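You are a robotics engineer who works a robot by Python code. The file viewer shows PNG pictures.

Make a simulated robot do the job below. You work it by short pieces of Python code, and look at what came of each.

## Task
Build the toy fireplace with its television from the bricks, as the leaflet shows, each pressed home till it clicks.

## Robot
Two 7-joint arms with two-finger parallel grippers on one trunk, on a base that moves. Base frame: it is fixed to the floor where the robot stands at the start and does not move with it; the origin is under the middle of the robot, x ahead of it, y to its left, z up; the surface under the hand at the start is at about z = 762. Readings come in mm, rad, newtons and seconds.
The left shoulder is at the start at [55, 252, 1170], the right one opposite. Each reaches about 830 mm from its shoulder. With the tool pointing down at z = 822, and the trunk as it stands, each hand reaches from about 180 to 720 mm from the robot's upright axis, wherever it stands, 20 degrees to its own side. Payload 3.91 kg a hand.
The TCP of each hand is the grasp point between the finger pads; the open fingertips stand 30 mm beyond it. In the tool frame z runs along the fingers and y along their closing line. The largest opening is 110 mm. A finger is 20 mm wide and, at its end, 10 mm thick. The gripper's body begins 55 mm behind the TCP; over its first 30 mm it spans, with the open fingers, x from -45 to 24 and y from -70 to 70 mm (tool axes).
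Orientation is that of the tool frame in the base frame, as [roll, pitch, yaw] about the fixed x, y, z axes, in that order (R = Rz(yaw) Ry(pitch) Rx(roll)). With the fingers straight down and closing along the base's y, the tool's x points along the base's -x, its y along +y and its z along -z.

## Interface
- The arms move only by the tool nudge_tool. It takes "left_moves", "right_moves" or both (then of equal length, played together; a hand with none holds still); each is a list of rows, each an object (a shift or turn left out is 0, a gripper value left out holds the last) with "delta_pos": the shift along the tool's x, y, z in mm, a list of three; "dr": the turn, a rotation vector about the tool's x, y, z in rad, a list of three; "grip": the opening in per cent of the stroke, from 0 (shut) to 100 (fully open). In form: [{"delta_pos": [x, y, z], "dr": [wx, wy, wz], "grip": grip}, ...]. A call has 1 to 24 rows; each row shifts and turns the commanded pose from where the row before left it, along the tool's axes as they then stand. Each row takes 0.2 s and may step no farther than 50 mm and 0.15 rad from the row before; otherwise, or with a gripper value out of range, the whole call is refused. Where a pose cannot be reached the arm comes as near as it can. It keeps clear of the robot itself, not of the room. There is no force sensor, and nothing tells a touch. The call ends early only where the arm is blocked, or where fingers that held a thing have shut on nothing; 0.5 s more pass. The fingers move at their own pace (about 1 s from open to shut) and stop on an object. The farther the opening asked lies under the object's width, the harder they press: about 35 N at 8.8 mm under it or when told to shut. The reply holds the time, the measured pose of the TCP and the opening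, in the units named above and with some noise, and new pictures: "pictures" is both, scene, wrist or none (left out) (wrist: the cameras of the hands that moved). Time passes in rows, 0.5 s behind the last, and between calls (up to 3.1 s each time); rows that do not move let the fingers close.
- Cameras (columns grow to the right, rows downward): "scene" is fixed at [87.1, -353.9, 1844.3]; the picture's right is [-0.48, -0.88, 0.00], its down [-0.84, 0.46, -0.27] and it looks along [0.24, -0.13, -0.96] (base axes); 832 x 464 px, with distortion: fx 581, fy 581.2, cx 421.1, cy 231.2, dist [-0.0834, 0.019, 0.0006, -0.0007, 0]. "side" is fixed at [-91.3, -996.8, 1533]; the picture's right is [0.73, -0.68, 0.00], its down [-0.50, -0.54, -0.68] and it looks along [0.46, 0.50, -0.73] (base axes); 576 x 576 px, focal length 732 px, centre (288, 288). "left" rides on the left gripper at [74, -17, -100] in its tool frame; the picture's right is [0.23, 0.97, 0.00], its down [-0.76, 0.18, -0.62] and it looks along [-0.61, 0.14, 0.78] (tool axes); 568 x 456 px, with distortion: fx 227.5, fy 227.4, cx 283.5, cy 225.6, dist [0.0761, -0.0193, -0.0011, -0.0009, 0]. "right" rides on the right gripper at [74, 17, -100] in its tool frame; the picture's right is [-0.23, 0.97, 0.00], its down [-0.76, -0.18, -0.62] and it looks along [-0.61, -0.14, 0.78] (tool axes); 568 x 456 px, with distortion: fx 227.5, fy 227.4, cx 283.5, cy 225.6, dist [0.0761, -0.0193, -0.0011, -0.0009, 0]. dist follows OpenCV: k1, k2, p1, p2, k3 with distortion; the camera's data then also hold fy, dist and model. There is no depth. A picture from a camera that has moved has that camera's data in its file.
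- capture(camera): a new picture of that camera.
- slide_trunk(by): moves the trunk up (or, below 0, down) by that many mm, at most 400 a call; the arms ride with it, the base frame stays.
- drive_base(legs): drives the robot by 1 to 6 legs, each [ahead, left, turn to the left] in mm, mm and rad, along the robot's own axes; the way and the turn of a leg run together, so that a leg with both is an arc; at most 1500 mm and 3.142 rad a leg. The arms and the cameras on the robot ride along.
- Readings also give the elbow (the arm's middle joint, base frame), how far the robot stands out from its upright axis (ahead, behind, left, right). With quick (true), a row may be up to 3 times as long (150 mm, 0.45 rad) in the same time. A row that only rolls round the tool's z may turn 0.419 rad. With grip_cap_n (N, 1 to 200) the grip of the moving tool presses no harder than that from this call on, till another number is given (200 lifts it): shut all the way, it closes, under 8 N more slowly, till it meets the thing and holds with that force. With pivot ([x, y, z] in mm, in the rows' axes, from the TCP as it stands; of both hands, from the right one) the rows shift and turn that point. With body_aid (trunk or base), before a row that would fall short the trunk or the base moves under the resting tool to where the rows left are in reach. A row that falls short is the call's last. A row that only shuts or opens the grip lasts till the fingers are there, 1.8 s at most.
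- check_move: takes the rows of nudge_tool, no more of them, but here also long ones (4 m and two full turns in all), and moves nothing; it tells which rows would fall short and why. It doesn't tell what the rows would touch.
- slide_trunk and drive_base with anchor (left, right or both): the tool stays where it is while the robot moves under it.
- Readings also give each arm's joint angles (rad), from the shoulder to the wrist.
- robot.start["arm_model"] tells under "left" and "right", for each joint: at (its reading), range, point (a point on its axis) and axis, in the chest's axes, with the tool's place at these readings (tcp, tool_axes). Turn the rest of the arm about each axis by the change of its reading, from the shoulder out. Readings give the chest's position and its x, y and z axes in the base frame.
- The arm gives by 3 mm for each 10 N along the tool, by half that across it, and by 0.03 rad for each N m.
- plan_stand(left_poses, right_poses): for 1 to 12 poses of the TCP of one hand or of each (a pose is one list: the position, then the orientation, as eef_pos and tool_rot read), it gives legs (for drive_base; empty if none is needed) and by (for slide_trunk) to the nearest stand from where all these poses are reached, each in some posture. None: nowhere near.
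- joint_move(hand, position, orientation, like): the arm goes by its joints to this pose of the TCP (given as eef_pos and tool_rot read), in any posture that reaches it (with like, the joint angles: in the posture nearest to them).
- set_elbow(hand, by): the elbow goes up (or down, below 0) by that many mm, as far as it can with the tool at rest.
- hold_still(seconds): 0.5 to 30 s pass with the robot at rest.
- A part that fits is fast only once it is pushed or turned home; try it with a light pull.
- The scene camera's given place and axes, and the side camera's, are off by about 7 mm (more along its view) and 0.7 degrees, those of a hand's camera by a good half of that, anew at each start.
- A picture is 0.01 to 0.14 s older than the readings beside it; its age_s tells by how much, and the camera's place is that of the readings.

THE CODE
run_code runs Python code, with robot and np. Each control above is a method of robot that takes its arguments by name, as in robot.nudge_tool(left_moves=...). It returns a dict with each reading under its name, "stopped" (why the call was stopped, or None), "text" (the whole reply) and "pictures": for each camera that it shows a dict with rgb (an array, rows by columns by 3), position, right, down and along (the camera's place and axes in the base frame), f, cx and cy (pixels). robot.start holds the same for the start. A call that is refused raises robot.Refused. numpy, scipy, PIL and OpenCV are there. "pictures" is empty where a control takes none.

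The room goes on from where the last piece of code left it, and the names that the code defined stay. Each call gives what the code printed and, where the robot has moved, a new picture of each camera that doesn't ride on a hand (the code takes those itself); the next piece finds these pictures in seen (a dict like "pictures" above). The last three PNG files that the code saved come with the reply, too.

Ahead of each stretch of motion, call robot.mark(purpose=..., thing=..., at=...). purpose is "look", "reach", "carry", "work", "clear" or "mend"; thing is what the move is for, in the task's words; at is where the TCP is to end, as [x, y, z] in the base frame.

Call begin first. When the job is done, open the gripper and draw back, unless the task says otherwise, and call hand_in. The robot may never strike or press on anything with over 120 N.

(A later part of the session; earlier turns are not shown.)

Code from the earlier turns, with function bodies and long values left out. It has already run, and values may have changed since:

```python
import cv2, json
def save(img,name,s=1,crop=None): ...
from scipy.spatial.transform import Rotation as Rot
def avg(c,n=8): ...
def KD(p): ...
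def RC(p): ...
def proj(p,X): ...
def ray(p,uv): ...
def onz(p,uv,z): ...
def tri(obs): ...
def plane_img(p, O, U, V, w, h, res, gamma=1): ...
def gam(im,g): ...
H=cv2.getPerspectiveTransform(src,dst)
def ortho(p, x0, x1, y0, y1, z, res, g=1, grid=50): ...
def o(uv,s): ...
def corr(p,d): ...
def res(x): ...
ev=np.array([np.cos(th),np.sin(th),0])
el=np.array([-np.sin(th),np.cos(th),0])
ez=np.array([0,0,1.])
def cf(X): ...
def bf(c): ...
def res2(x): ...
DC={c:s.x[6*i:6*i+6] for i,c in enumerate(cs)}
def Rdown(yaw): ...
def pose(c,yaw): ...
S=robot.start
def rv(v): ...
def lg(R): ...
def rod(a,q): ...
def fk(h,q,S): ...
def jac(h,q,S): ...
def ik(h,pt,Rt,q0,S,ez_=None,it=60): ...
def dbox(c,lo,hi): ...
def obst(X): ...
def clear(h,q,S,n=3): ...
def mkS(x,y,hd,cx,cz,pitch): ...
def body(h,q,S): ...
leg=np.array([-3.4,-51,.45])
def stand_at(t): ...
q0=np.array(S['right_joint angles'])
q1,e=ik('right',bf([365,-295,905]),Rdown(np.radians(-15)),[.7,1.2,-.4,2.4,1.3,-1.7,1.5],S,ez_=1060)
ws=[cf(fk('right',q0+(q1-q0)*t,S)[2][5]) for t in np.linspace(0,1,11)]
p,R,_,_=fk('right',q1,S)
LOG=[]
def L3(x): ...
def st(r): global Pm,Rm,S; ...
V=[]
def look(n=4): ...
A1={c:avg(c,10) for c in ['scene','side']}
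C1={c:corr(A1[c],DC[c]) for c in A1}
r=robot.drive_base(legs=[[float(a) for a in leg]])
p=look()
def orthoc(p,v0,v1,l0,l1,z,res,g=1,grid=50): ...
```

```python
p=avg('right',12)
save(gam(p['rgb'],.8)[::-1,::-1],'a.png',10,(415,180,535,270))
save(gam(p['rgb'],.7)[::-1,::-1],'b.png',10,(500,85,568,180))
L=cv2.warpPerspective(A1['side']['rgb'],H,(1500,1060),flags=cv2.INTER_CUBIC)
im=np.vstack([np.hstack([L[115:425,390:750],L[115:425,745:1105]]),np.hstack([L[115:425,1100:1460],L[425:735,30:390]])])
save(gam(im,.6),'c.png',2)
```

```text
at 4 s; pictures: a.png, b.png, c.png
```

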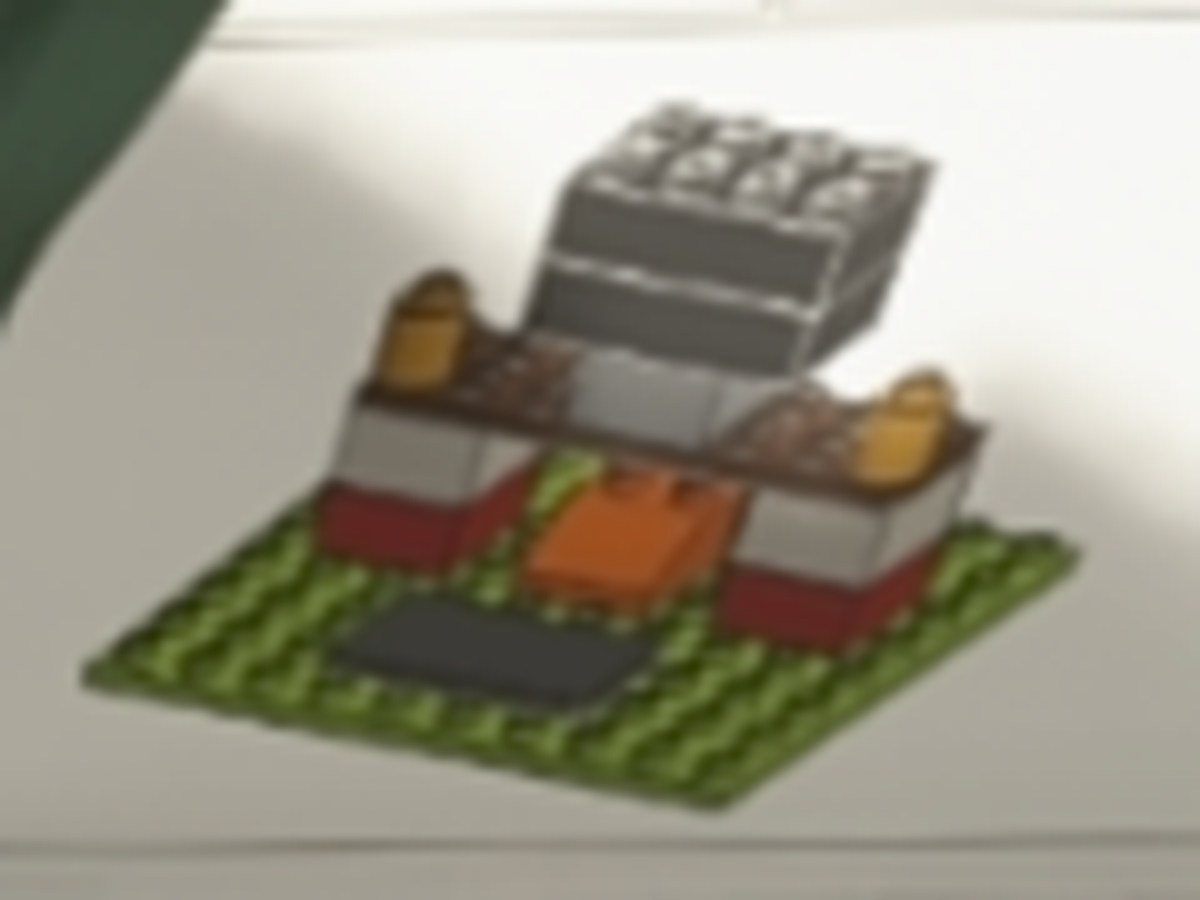

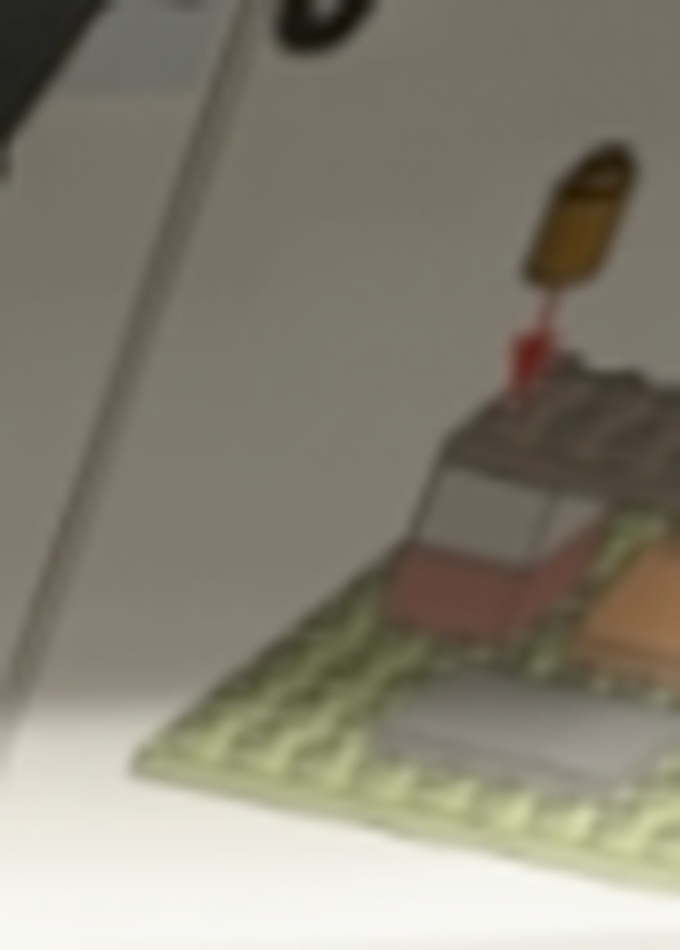

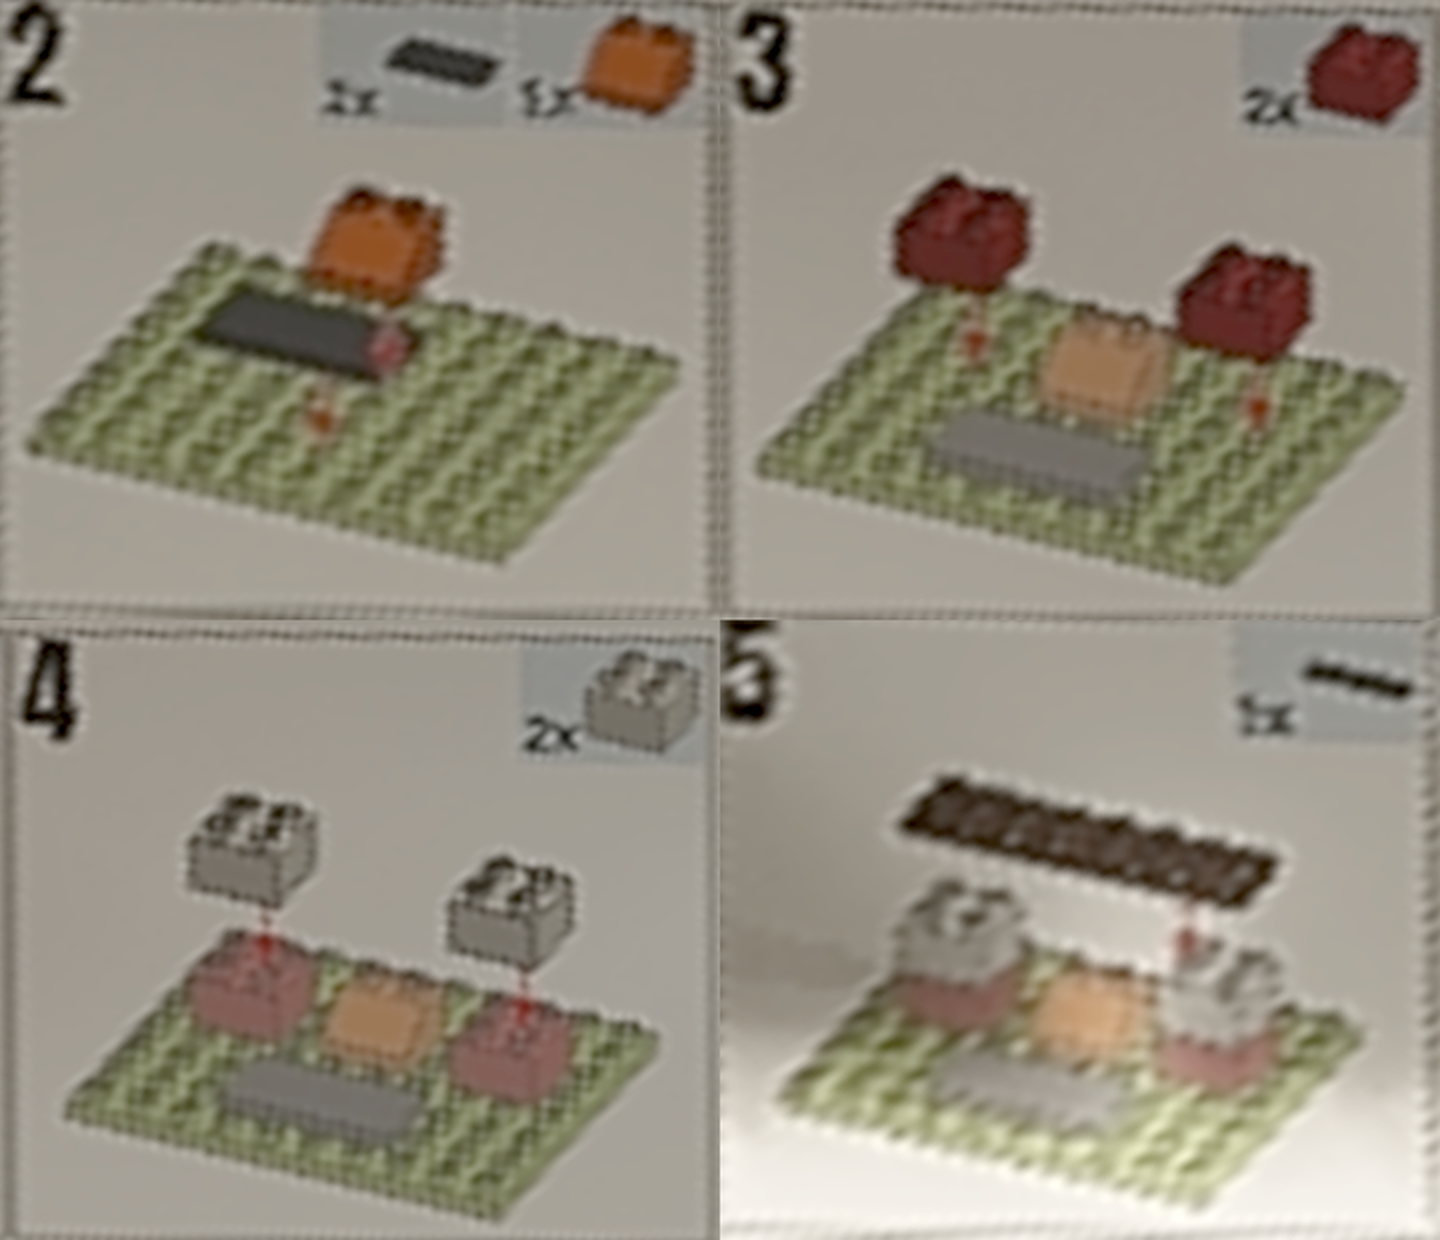

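```python
Pc=Pm.copy();Rc=Rm.copy();Gc=100.
def RD(yaw,lean=0): # lean>0: wrist leans toward tool +x (camera side)
    return Rdown(np.radians(yaw))@rv([0,-np.radians(lean),0])
def plan(wps,step=35,ang=.14):
    P,R=Pc.copy(),Rc.copy();rows=[];poses=[]
    for w in wps:
        Pt=bf(w[0]);Rt=R if w[1] is None else w[1];g=w[2] if len(w)>2 else None;sp=w[3] if len(w)>3 else step
        dv=lg(R.T@Rt);n=max(1,int(np.ceil(max(np.linalg.norm(Pt-P)/sp,np.linalg.norm(dv)/ang)-1e-6)));P0,R0=P.copy(),R.copy()
        for i in range(1,n+1):
            Pn=P0+(Pt-P0)*i/n;Rn=R0@rv(dv*i/n)
            row={'delta_pos':[float(a) for a in R.T@(Pn-P)],'dr':[float(a) for a in lg(R.T@Rn)]}
            if g is not None: row['grip']=float(g/1.1)
            rows.append(row);P,R=Pn,Rn;poses.append((P,R))
    return rows,poses
def sim(wps,q=None,**k):
    rows,poses=plan(wps,**k);q=np.array(S['right_joint angles']) if q is None else q
    for P,R in poses:
        q,e=ik('right',P,R,q,S);print(cf(P).round(),'el',cf(fk('right',q,S)[2][3]).round(),q.round(2),round(e,1),clear('right',q,S,2))
    return q
def go(wps,cap=None,**k):
    global Pc,Rc
    rows,poses=plan(wps,**k);assert len(rows)<=24,len(rows)
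    kw={} if cap is None else {'grip_cap_n':cap}
    r=robot.nudge_tool(right_moves=rows,**kw);Pc,Rc=poses[-1];st(r);LOG[-1]['Pc']=Pc.copy();LOG[-1]['Rc']=Rc.copy()
    print('   meas-cmd',cf(Pm-Pc).round(1),(cf(lg(Rm@Rc.T))*1000).round(1))
    if r['stopped']: print(r['text'])
    return r
def show(p,name='r.png',g=.75,s=2,crop=None): save(gam(p['rgb'],g)[::-1,::-1],name,s,crop)
w=[([585,-45,850],RD(50),82)]
sim(w);print(robot.check_move(right_moves=plan(w)[0])['text'])
robot.mark(purpose='reach',thing='dark grey tile',at=L3(bf([708,70,793])))
r=go(w);p=look();show(p)
```

```text
[ 499. -125.  895.] el [ 448. -429. 1070.] [ 0.36  1.28 -0.13  2.37  1.24 -1.65  1.15] 0.0 [(54, 'leaf', 'grip'), (69, 'cab', 'elbow')]
[ 521. -105.  884.] el [ 457. -406. 1044.] [ 0.55  1.19 -0.3   2.26  1.19 -1.7   0.98] 0.0 [(74, 'leaf', 'grip'), (92, 'cab', 'wrist')]
[542. -85. 872.] el [ 465. -381. 1023.] [ 0.68  1.11 -0.39  2.16  1.14 -1.74  0.8 ] 0.0 [(70, 'leaf', 'fore'), (103, 'cab', 'wrist')]
[564. -65. 861.] el [ 472. -357. 1009.] [ 0.78  1.03 -0.47  2.04  1.1  -1.75  0.62] 0.0 [(49, 'leaf', 'fore'), (114, 'cab', 'wrist')]
[585. -45. 850.] el [ 480. -332.  999.] [ 0.86  0.96 -0.54  1.93  1.06 -1.75  0.43] 0.0 [(30, 'leaf', 'fore'), (102, 'lwall', 'grip')]
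every row is in reach
t 5.6 stop None tcp [587.1 -44.4 847.2] yaw 50.2 z [-0.003 -0.005 -1.   ] w 82.2 elbow [ 481. -330.  995.] q [ 0.86  0.95 -0.52  1.91  1.05 -1.76  0.42] fk- [-0.3  0.1  0.9] chest [40.5, -32.3, 1177.6] [(28, 'leaf', 'fore'), (101, 'lwall', 'grip')]
   meas-cmd [ 2.1  0.6 -2.8] [-5.   3.4  3.7]
at 6 s; pictures: scene, side, r.png
```

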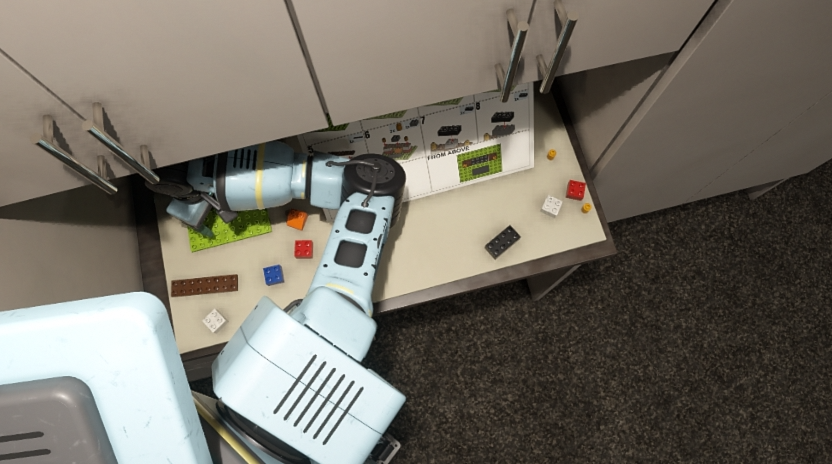

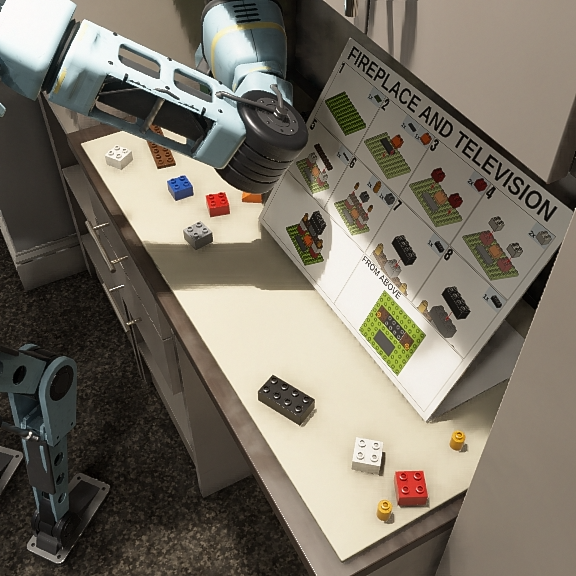

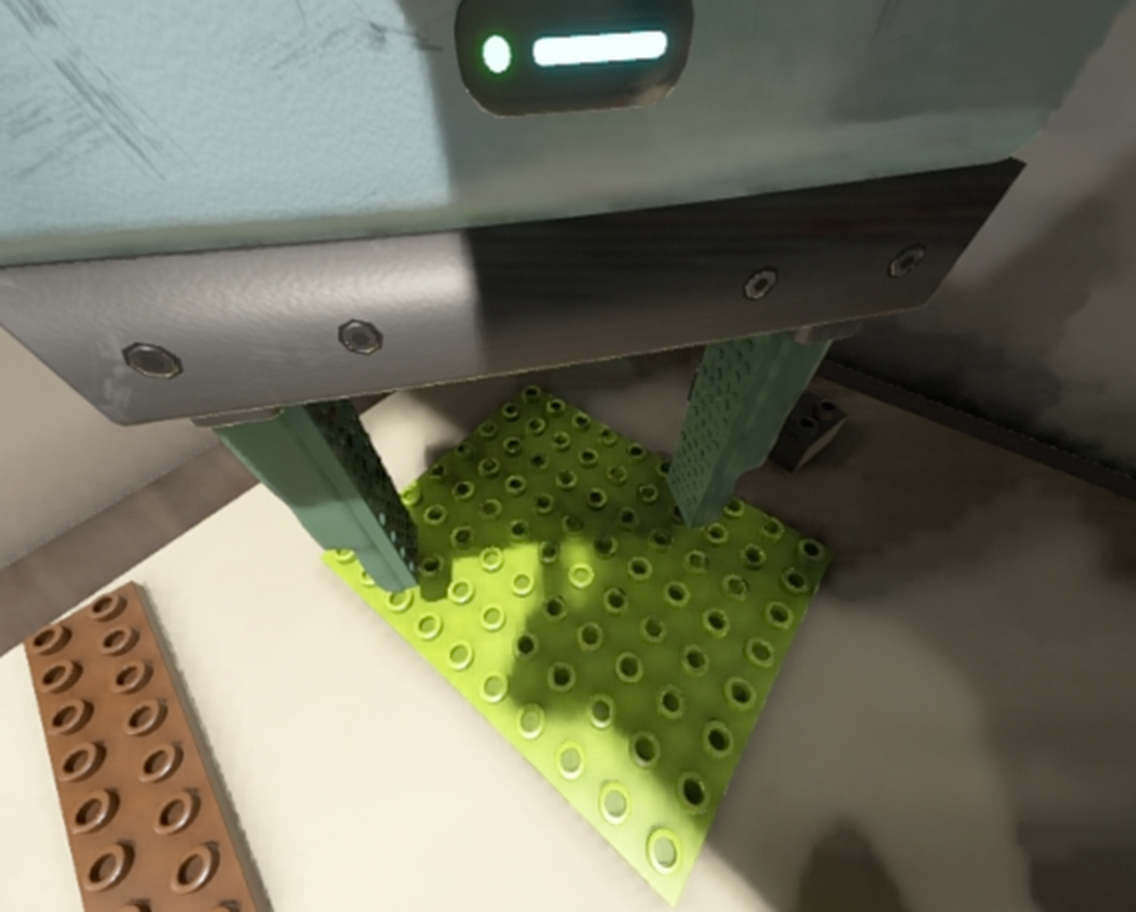

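```python
show(V[-1],'a.png',.8,8,(230,310,400,456))
show(V[-1],'b.png',.8,8,(0,280,150,456))
show(V[-2],'c.png',.8,6,(200,225,430,420))
```

```text
at 6 s; pictures: a.png, b.png, c.png
```

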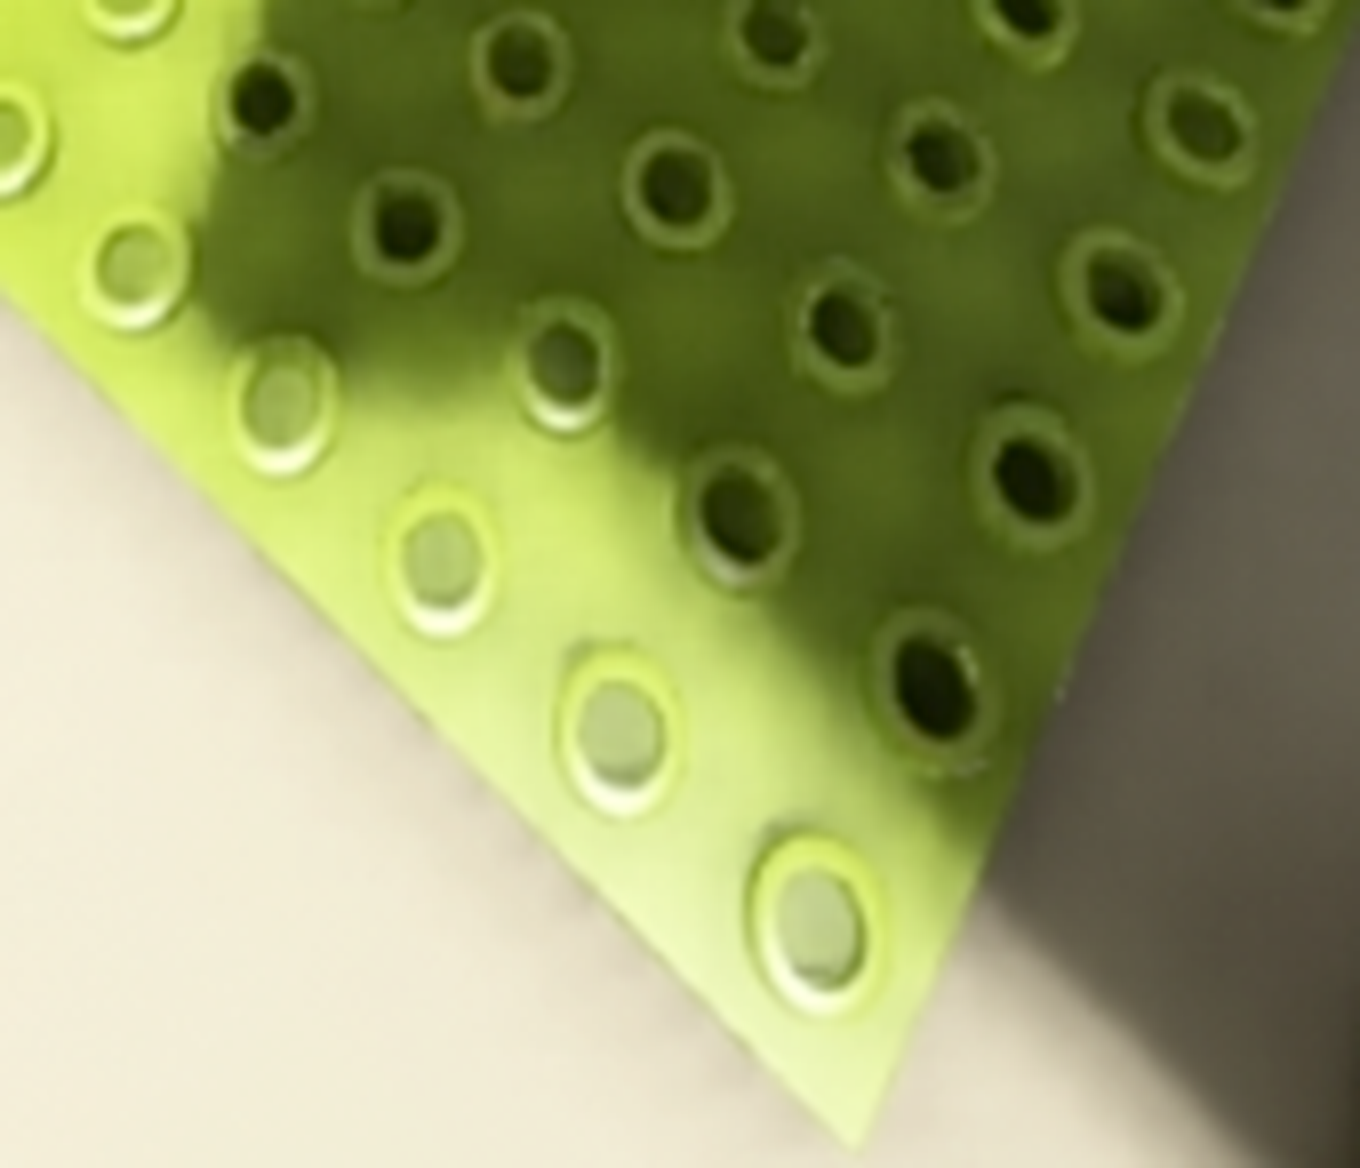

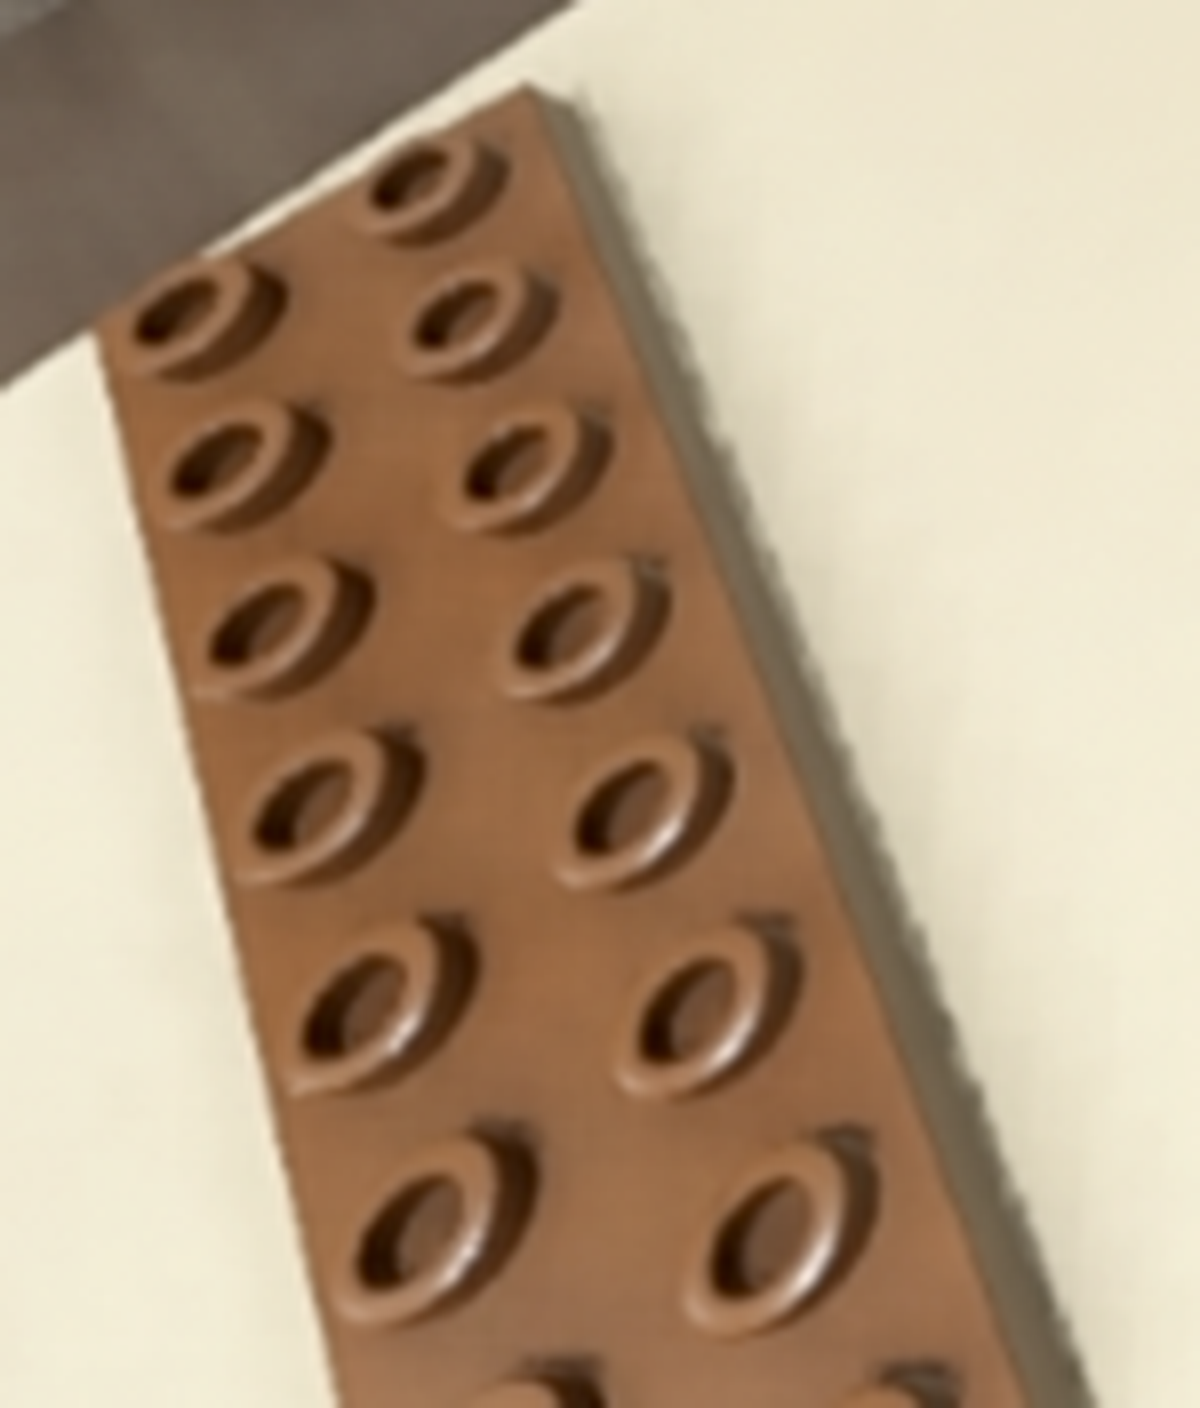

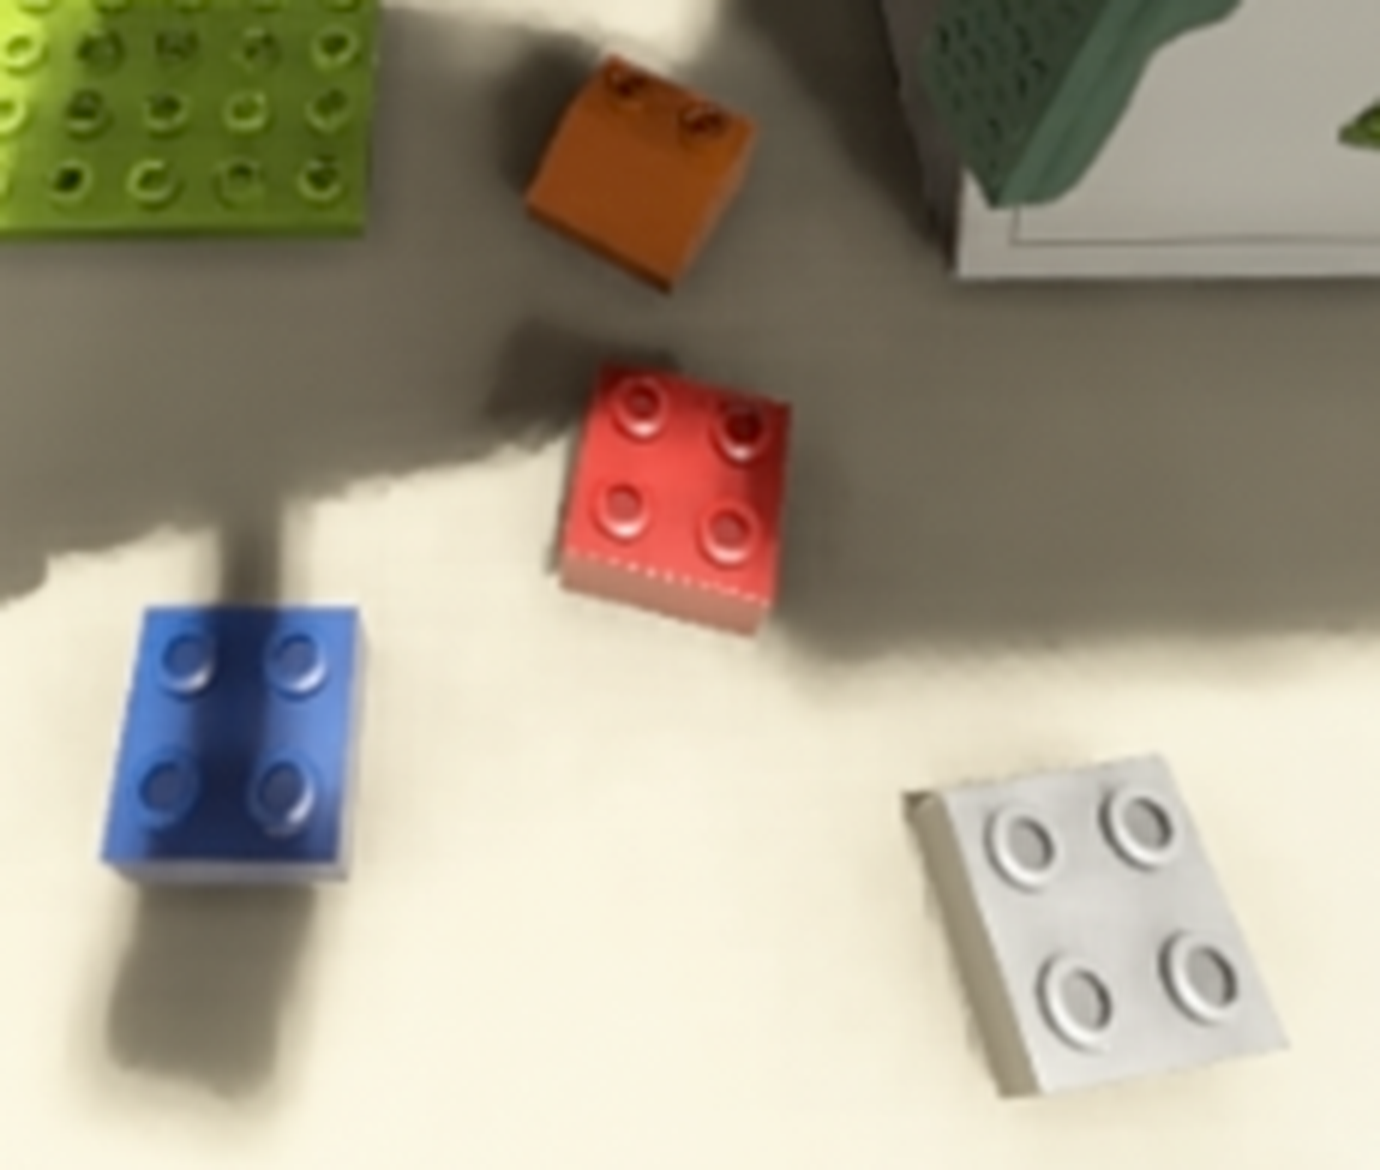

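```python
from scipy.ndimage import map_coordinates, gaussian_filter
CF=np.array([ev,el,ez])
al=np.array([-.6075,-.1415,.7815]);al/=np.linalg.norm(al);rt=np.array([al[1],-al[0],0]);rt/=np.linalg.norm(rt);RN=np.array([rt,np.cross(al,rt),al]);TN=np.array([74,17,-100.])
print(RN)
EX=np.zeros(6)
# everything below in the counter frame
def tool(p,d=None):
    d=p.get('d',np.zeros(6)) if d is None else d
    return cf(p['P'])+d[:3],rv(d[3:])@CF@p['R']
def camT(p,P,R,ex=None):
    ex=EX if ex is None else ex
    q={k:p[k] for k in ['rgb','f','fy','cx','cy','dist']};A=RN@rv(ex[3:]).T@R.T
    q['position']=P+R@(TN+ex[:3]);q['right'],q['down'],q['along']=A;return q
def cam(p,d=None,ex=None): return camT(p,*tool(p,d),ex)
SG=dict(ro=4.7,ri=3.0,h=4.4)
def studs(O):
    na,nb=O['n']
    if O.get('kind')=='tile': return np.zeros((0,3))
    X=np.array([[(i-(na-1)/2)*16,(j-(nb-1)/2)*16,SG['h']] for i in range(na) for j in range(nb)])
    return X[X[:,0]>0] if O.get('kind')=='slope' else X
def opose(O): return np.array(O['p'],float),O['R'] if 'R' in O else rv([0,0,np.radians(O['yaw'])])
def gmask(p):
    c=camT(p,np.zeros(3),np.eye(3));m=np.zeros((456,568),np.uint8);w=p['S']['right_gripper_width']/2
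    cv2.fillPoly(m,[np.int32([[567-x/2,455-y/2] for x,y in [(0,0),(1136,0),(1030,165),(930,308),(125,428),(0,335)]])],1)
    for s in(-1,1):
        for pts in ([[x,s*(w+y),z] for x in(-10,10) for y in(0,10) for z in(-55,30)],[[x,s*(w+y),z] for x in(-11,11) for y in(0,16) for z in(-58,0)]):
            uv=proj(c,pts);uv=uv[uv[:,0]>-5000];cv2.fillConvexPoly(m,cv2.convexHull(np.int32(uv.round())),1)
    return m
_K,_D=KD(V[0]);SS=3
_u,_v=np.meshgrid((np.arange(568*SS)+.5)/SS-.5,(np.arange(456*SS)+.5)/SS-.5)
NR=cv2.undistortPointsIter(np.stack([_u,_v],-1).reshape(-1,1,2),_K,_D,None,None,(3,40,1e-7)).reshape(456*SS,568*SS,2)
def limg(p):
    if 'L' not in p: p['L']=np.sqrt(p['rgb'].astype(np.float32)+8)
    return p['L']
def fit_stud(p,c,C,R,rng=3.,mask=None,sg=None,rad=7.):
    sg=sg or SG;ro,ri,h=sg['ro'],sg['ri'],sg['h']
    ang=np.linspace(0,2*np.pi,12);ring=np.c_[np.cos(ang),np.sin(ang),0*ang]*rad
    uv=proj(c,C+np.r_[ring,ring-[0,0,h]]@R.T);u0,v0=np.floor(uv.min(0)).astype(int)-2;u1,v1=np.ceil(uv.max(0)).astype(int)+3
    if u0<0 or v0<0 or u1>568 or v1>456: return None
    n=NR[v0*SS:v1*SS,u0*SS:u1*SS];d=np.dstack([n,np.ones(n.shape[:2])])@RC(c)@R;O_=R.T@(c['position']-C)
    a=O_[:2]+d[...,:2]*(-O_[2]/d[...,2])[...,None];b=O_[:2]+d[...,:2]*((-h-O_[2])/d[...,2])[...,None]
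    ra=np.linalg.norm(a,axis=-1);rb=np.linalg.norm(b,axis=-1);ab=b-a;t=np.clip(-(a*ab).sum(-1)/((ab*ab).sum(-1)+1e-9),0,1);ds=np.linalg.norm(a+ab*t[...,None],axis=-1)
    rg=(ra>ri)&(ra<=ro);ow=(ra>ro)&(ds<ro);iw=(ra<=ri)&(rb>ri);fl=(ra<=ri)&(rb<=ri);x,y=a[...,0]/5,a[...,1]/5
    e=O_[:2]/(np.linalg.norm(O_[:2])+1e-9);s_=x*-e[1]+y*e[0]
    Fs=[np.ones_like(x),x,y,rg,rg*x,rg*y,ow,ow*s_,iw,iw*s_,fl]
    def dn(f): return cv2.GaussianBlur(f.astype(np.float32),(0,0),.7*SS)[1::SS,1::SS]
    sel=(ds[1::SS,1::SS]<ro+1)|(rb[1::SS,1::SS]<rad)
    if mask is not None and mask[v0:v1,u0:u1][sel].mean()>.04: return None
    A=np.stack([dn(f)[sel] for f in Fs],1).astype(float);vv,uu=np.nonzero(sel);uu=uu+u0;vv=vv+v0
    Q0=np.linalg.qr(A[:,:3])[0];B=A[:,3:]-Q0@(Q0.T@A[:,3:]);G=np.linalg.cholesky(np.linalg.inv(B.T@B+.004*len(A)*np.eye(8)));Q=B@G
    Lm=limg(p)
    def score(sh):
        Y=cv2.remap(Lm,(uu[None]+sh[:,:1]).astype(np.float32),(vv[None]+sh[:,1:]).astype(np.float32),cv2.INTER_CUBIC).astype(float).transpose(0,2,1)
        Y=Y-(Y@Q0)@Q0.T;return ((Y@Q)**2).sum((1,2))/((Y**2).sum((1,2))+1e-9)
    g=np.arange(-rng,rng+.01,.5);sh=np.stack(np.meshgrid(g,g),-1).reshape(-1,2);b0=sh[np.argmax(score(sh))]
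    g=np.arange(-.4,.41,.1);sh=b0+np.stack(np.meshgrid(g,g),-1).reshape(-1,2);sc=score(sh);i=np.argmax(sc)
    return proj(c,C)[0]+sh[i],sc[i],sh[i]
def edges(O,cpos):
    P,R=opose(O);o_=R.T@(cpos-P);a,b=np.array(O['n'])*8-.1;h=O['h'];E=[]
    if O.get('kind')=='round': return E
    cs_=[(a,b),(-a,b),(-a,-b),(a,-b)];vis=[o_[1]>b,o_[0]<-a,o_[1]<-b,o_[0]>a]
    if O.get('kind')=='slope':
        zl=-h+O.get('lip',4)
        E=[([a,b,0],[0,b,0]),([a,-b,0],[0,-b,0]),([a,b,0],[a,-b,0]),([0,b,0],[-a,b,zl]),([0,-b,0],[-a,-b,zl]),([-a,b,zl],[-a,-b,zl])];E=[(*e,'t') for e in E]
    for i in range(4):
        p0,p1=cs_[i],cs_[(i+1)%4]
        if O.get('kind')!='slope':
            E.append(([*p0,0],[*p1,0],'t%d'%i))
            if vis[i] or vis[i-1]: E.append(([*p0,0],[*p0,-h],'v%d'%i))
        if vis[i]: E.append(([*p0,-h],[*p1,-h],'b%d'%i))
    return [(np.array(a_,float),np.array(b_,float),k) for a_,b_,k in E]
def overlay(p,objs,name='o.png',s=4,crop=None,g=.7,c=None,fing=True):
    c=c or cam(p);im=cv2.resize(gam(p['rgb'],g),None,fx=s,fy=s,interpolation=cv2.INTER_CUBIC)
    def pl(X,col,cc=c):
        for u in proj(cc,X):
            if u[0]>-100: cv2.circle(im,tuple(np.int32(np.round((u+.5)*s-.5)).tolist()),1 if s>4 else 0,col,-1)
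    ang=np.linspace(0,2*np.pi,28);ring=np.c_[np.cos(ang),np.sin(ang),0*ang]
    for O in objs:
        P,R=opose(O);col=O.get('col',(255,0,255))
        for X in studs(O): pl(P+(X+ring*SG['ro'])@R.T,col)
        for a,b,k in edges(O,c['position']): pl(P+np.linspace(a,b,int(np.linalg.norm(b-a)*.8)+2)@R.T,col)
        if O.get('kind')=='round':
            for z in(0,-O['h']): pl(P+(ring*7.9+[0,0,z])@R.T,col)
    if fing:
        ct=camT(p,np.zeros(3),np.eye(3));w=p['S']['right_gripper_width']/2
        for sg in(-1,1):
            for a,b in [([-10,w,30],[10,w,30]),([10,w,30],[10,w+10,30]),([10,w,30],[10,w,-30]),([-10,w,30],[-10,w,-30])]: pl(np.linspace(a,b,20)*[1,sg,1],(0,255,255),ct)
    im=im[::-1,::-1]
    if crop: im=im[crop[1]*s:crop[3]*s,crop[0]*s:crop[2]*s]
    save(im,name)
ZT=763.
OB={'plate':dict(n=(8,10),h=4,p=[597,-42,768],yaw=0),'brown':dict(n=(2,8),h=6.4,p=[461,25,769.4],yaw=-9.5),'blue':dict(n=(2,2),h=19.2,p=[444,-110,782],yaw=-1),
'red':dict(n=(2,2),h=19.2,p=[478,-176,782],yaw=-12),'grey':dict(n=(2,2),h=19.2,p=[422,-225,782],yaw=12),'white':dict(n=(2,2),h=19.2,p=[387.5,14.5,782],yaw=31),
'orange':dict(n=(2,2),h=19.2,p=[543,-175,782],yaw=-35,kind='slope'),'tile':dict(n=(2,4),h=6.4,p=[708,70,769.4],yaw=90,kind='tile'),'blk2':dict(n=(2,4),h=19.2,p=[718,-66,782],yaw=-12)}
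overlay(V[2],OB.values(),'a.png',3);overlay(V[1],OB.values(),'b.png',3)
```

```text
[[-0.227  0.974  0.   ]
 [-0.761 -0.177 -0.624]
 [-0.608 -0.142  0.782]]
at 6 s; pictures: a.png, b.png
```

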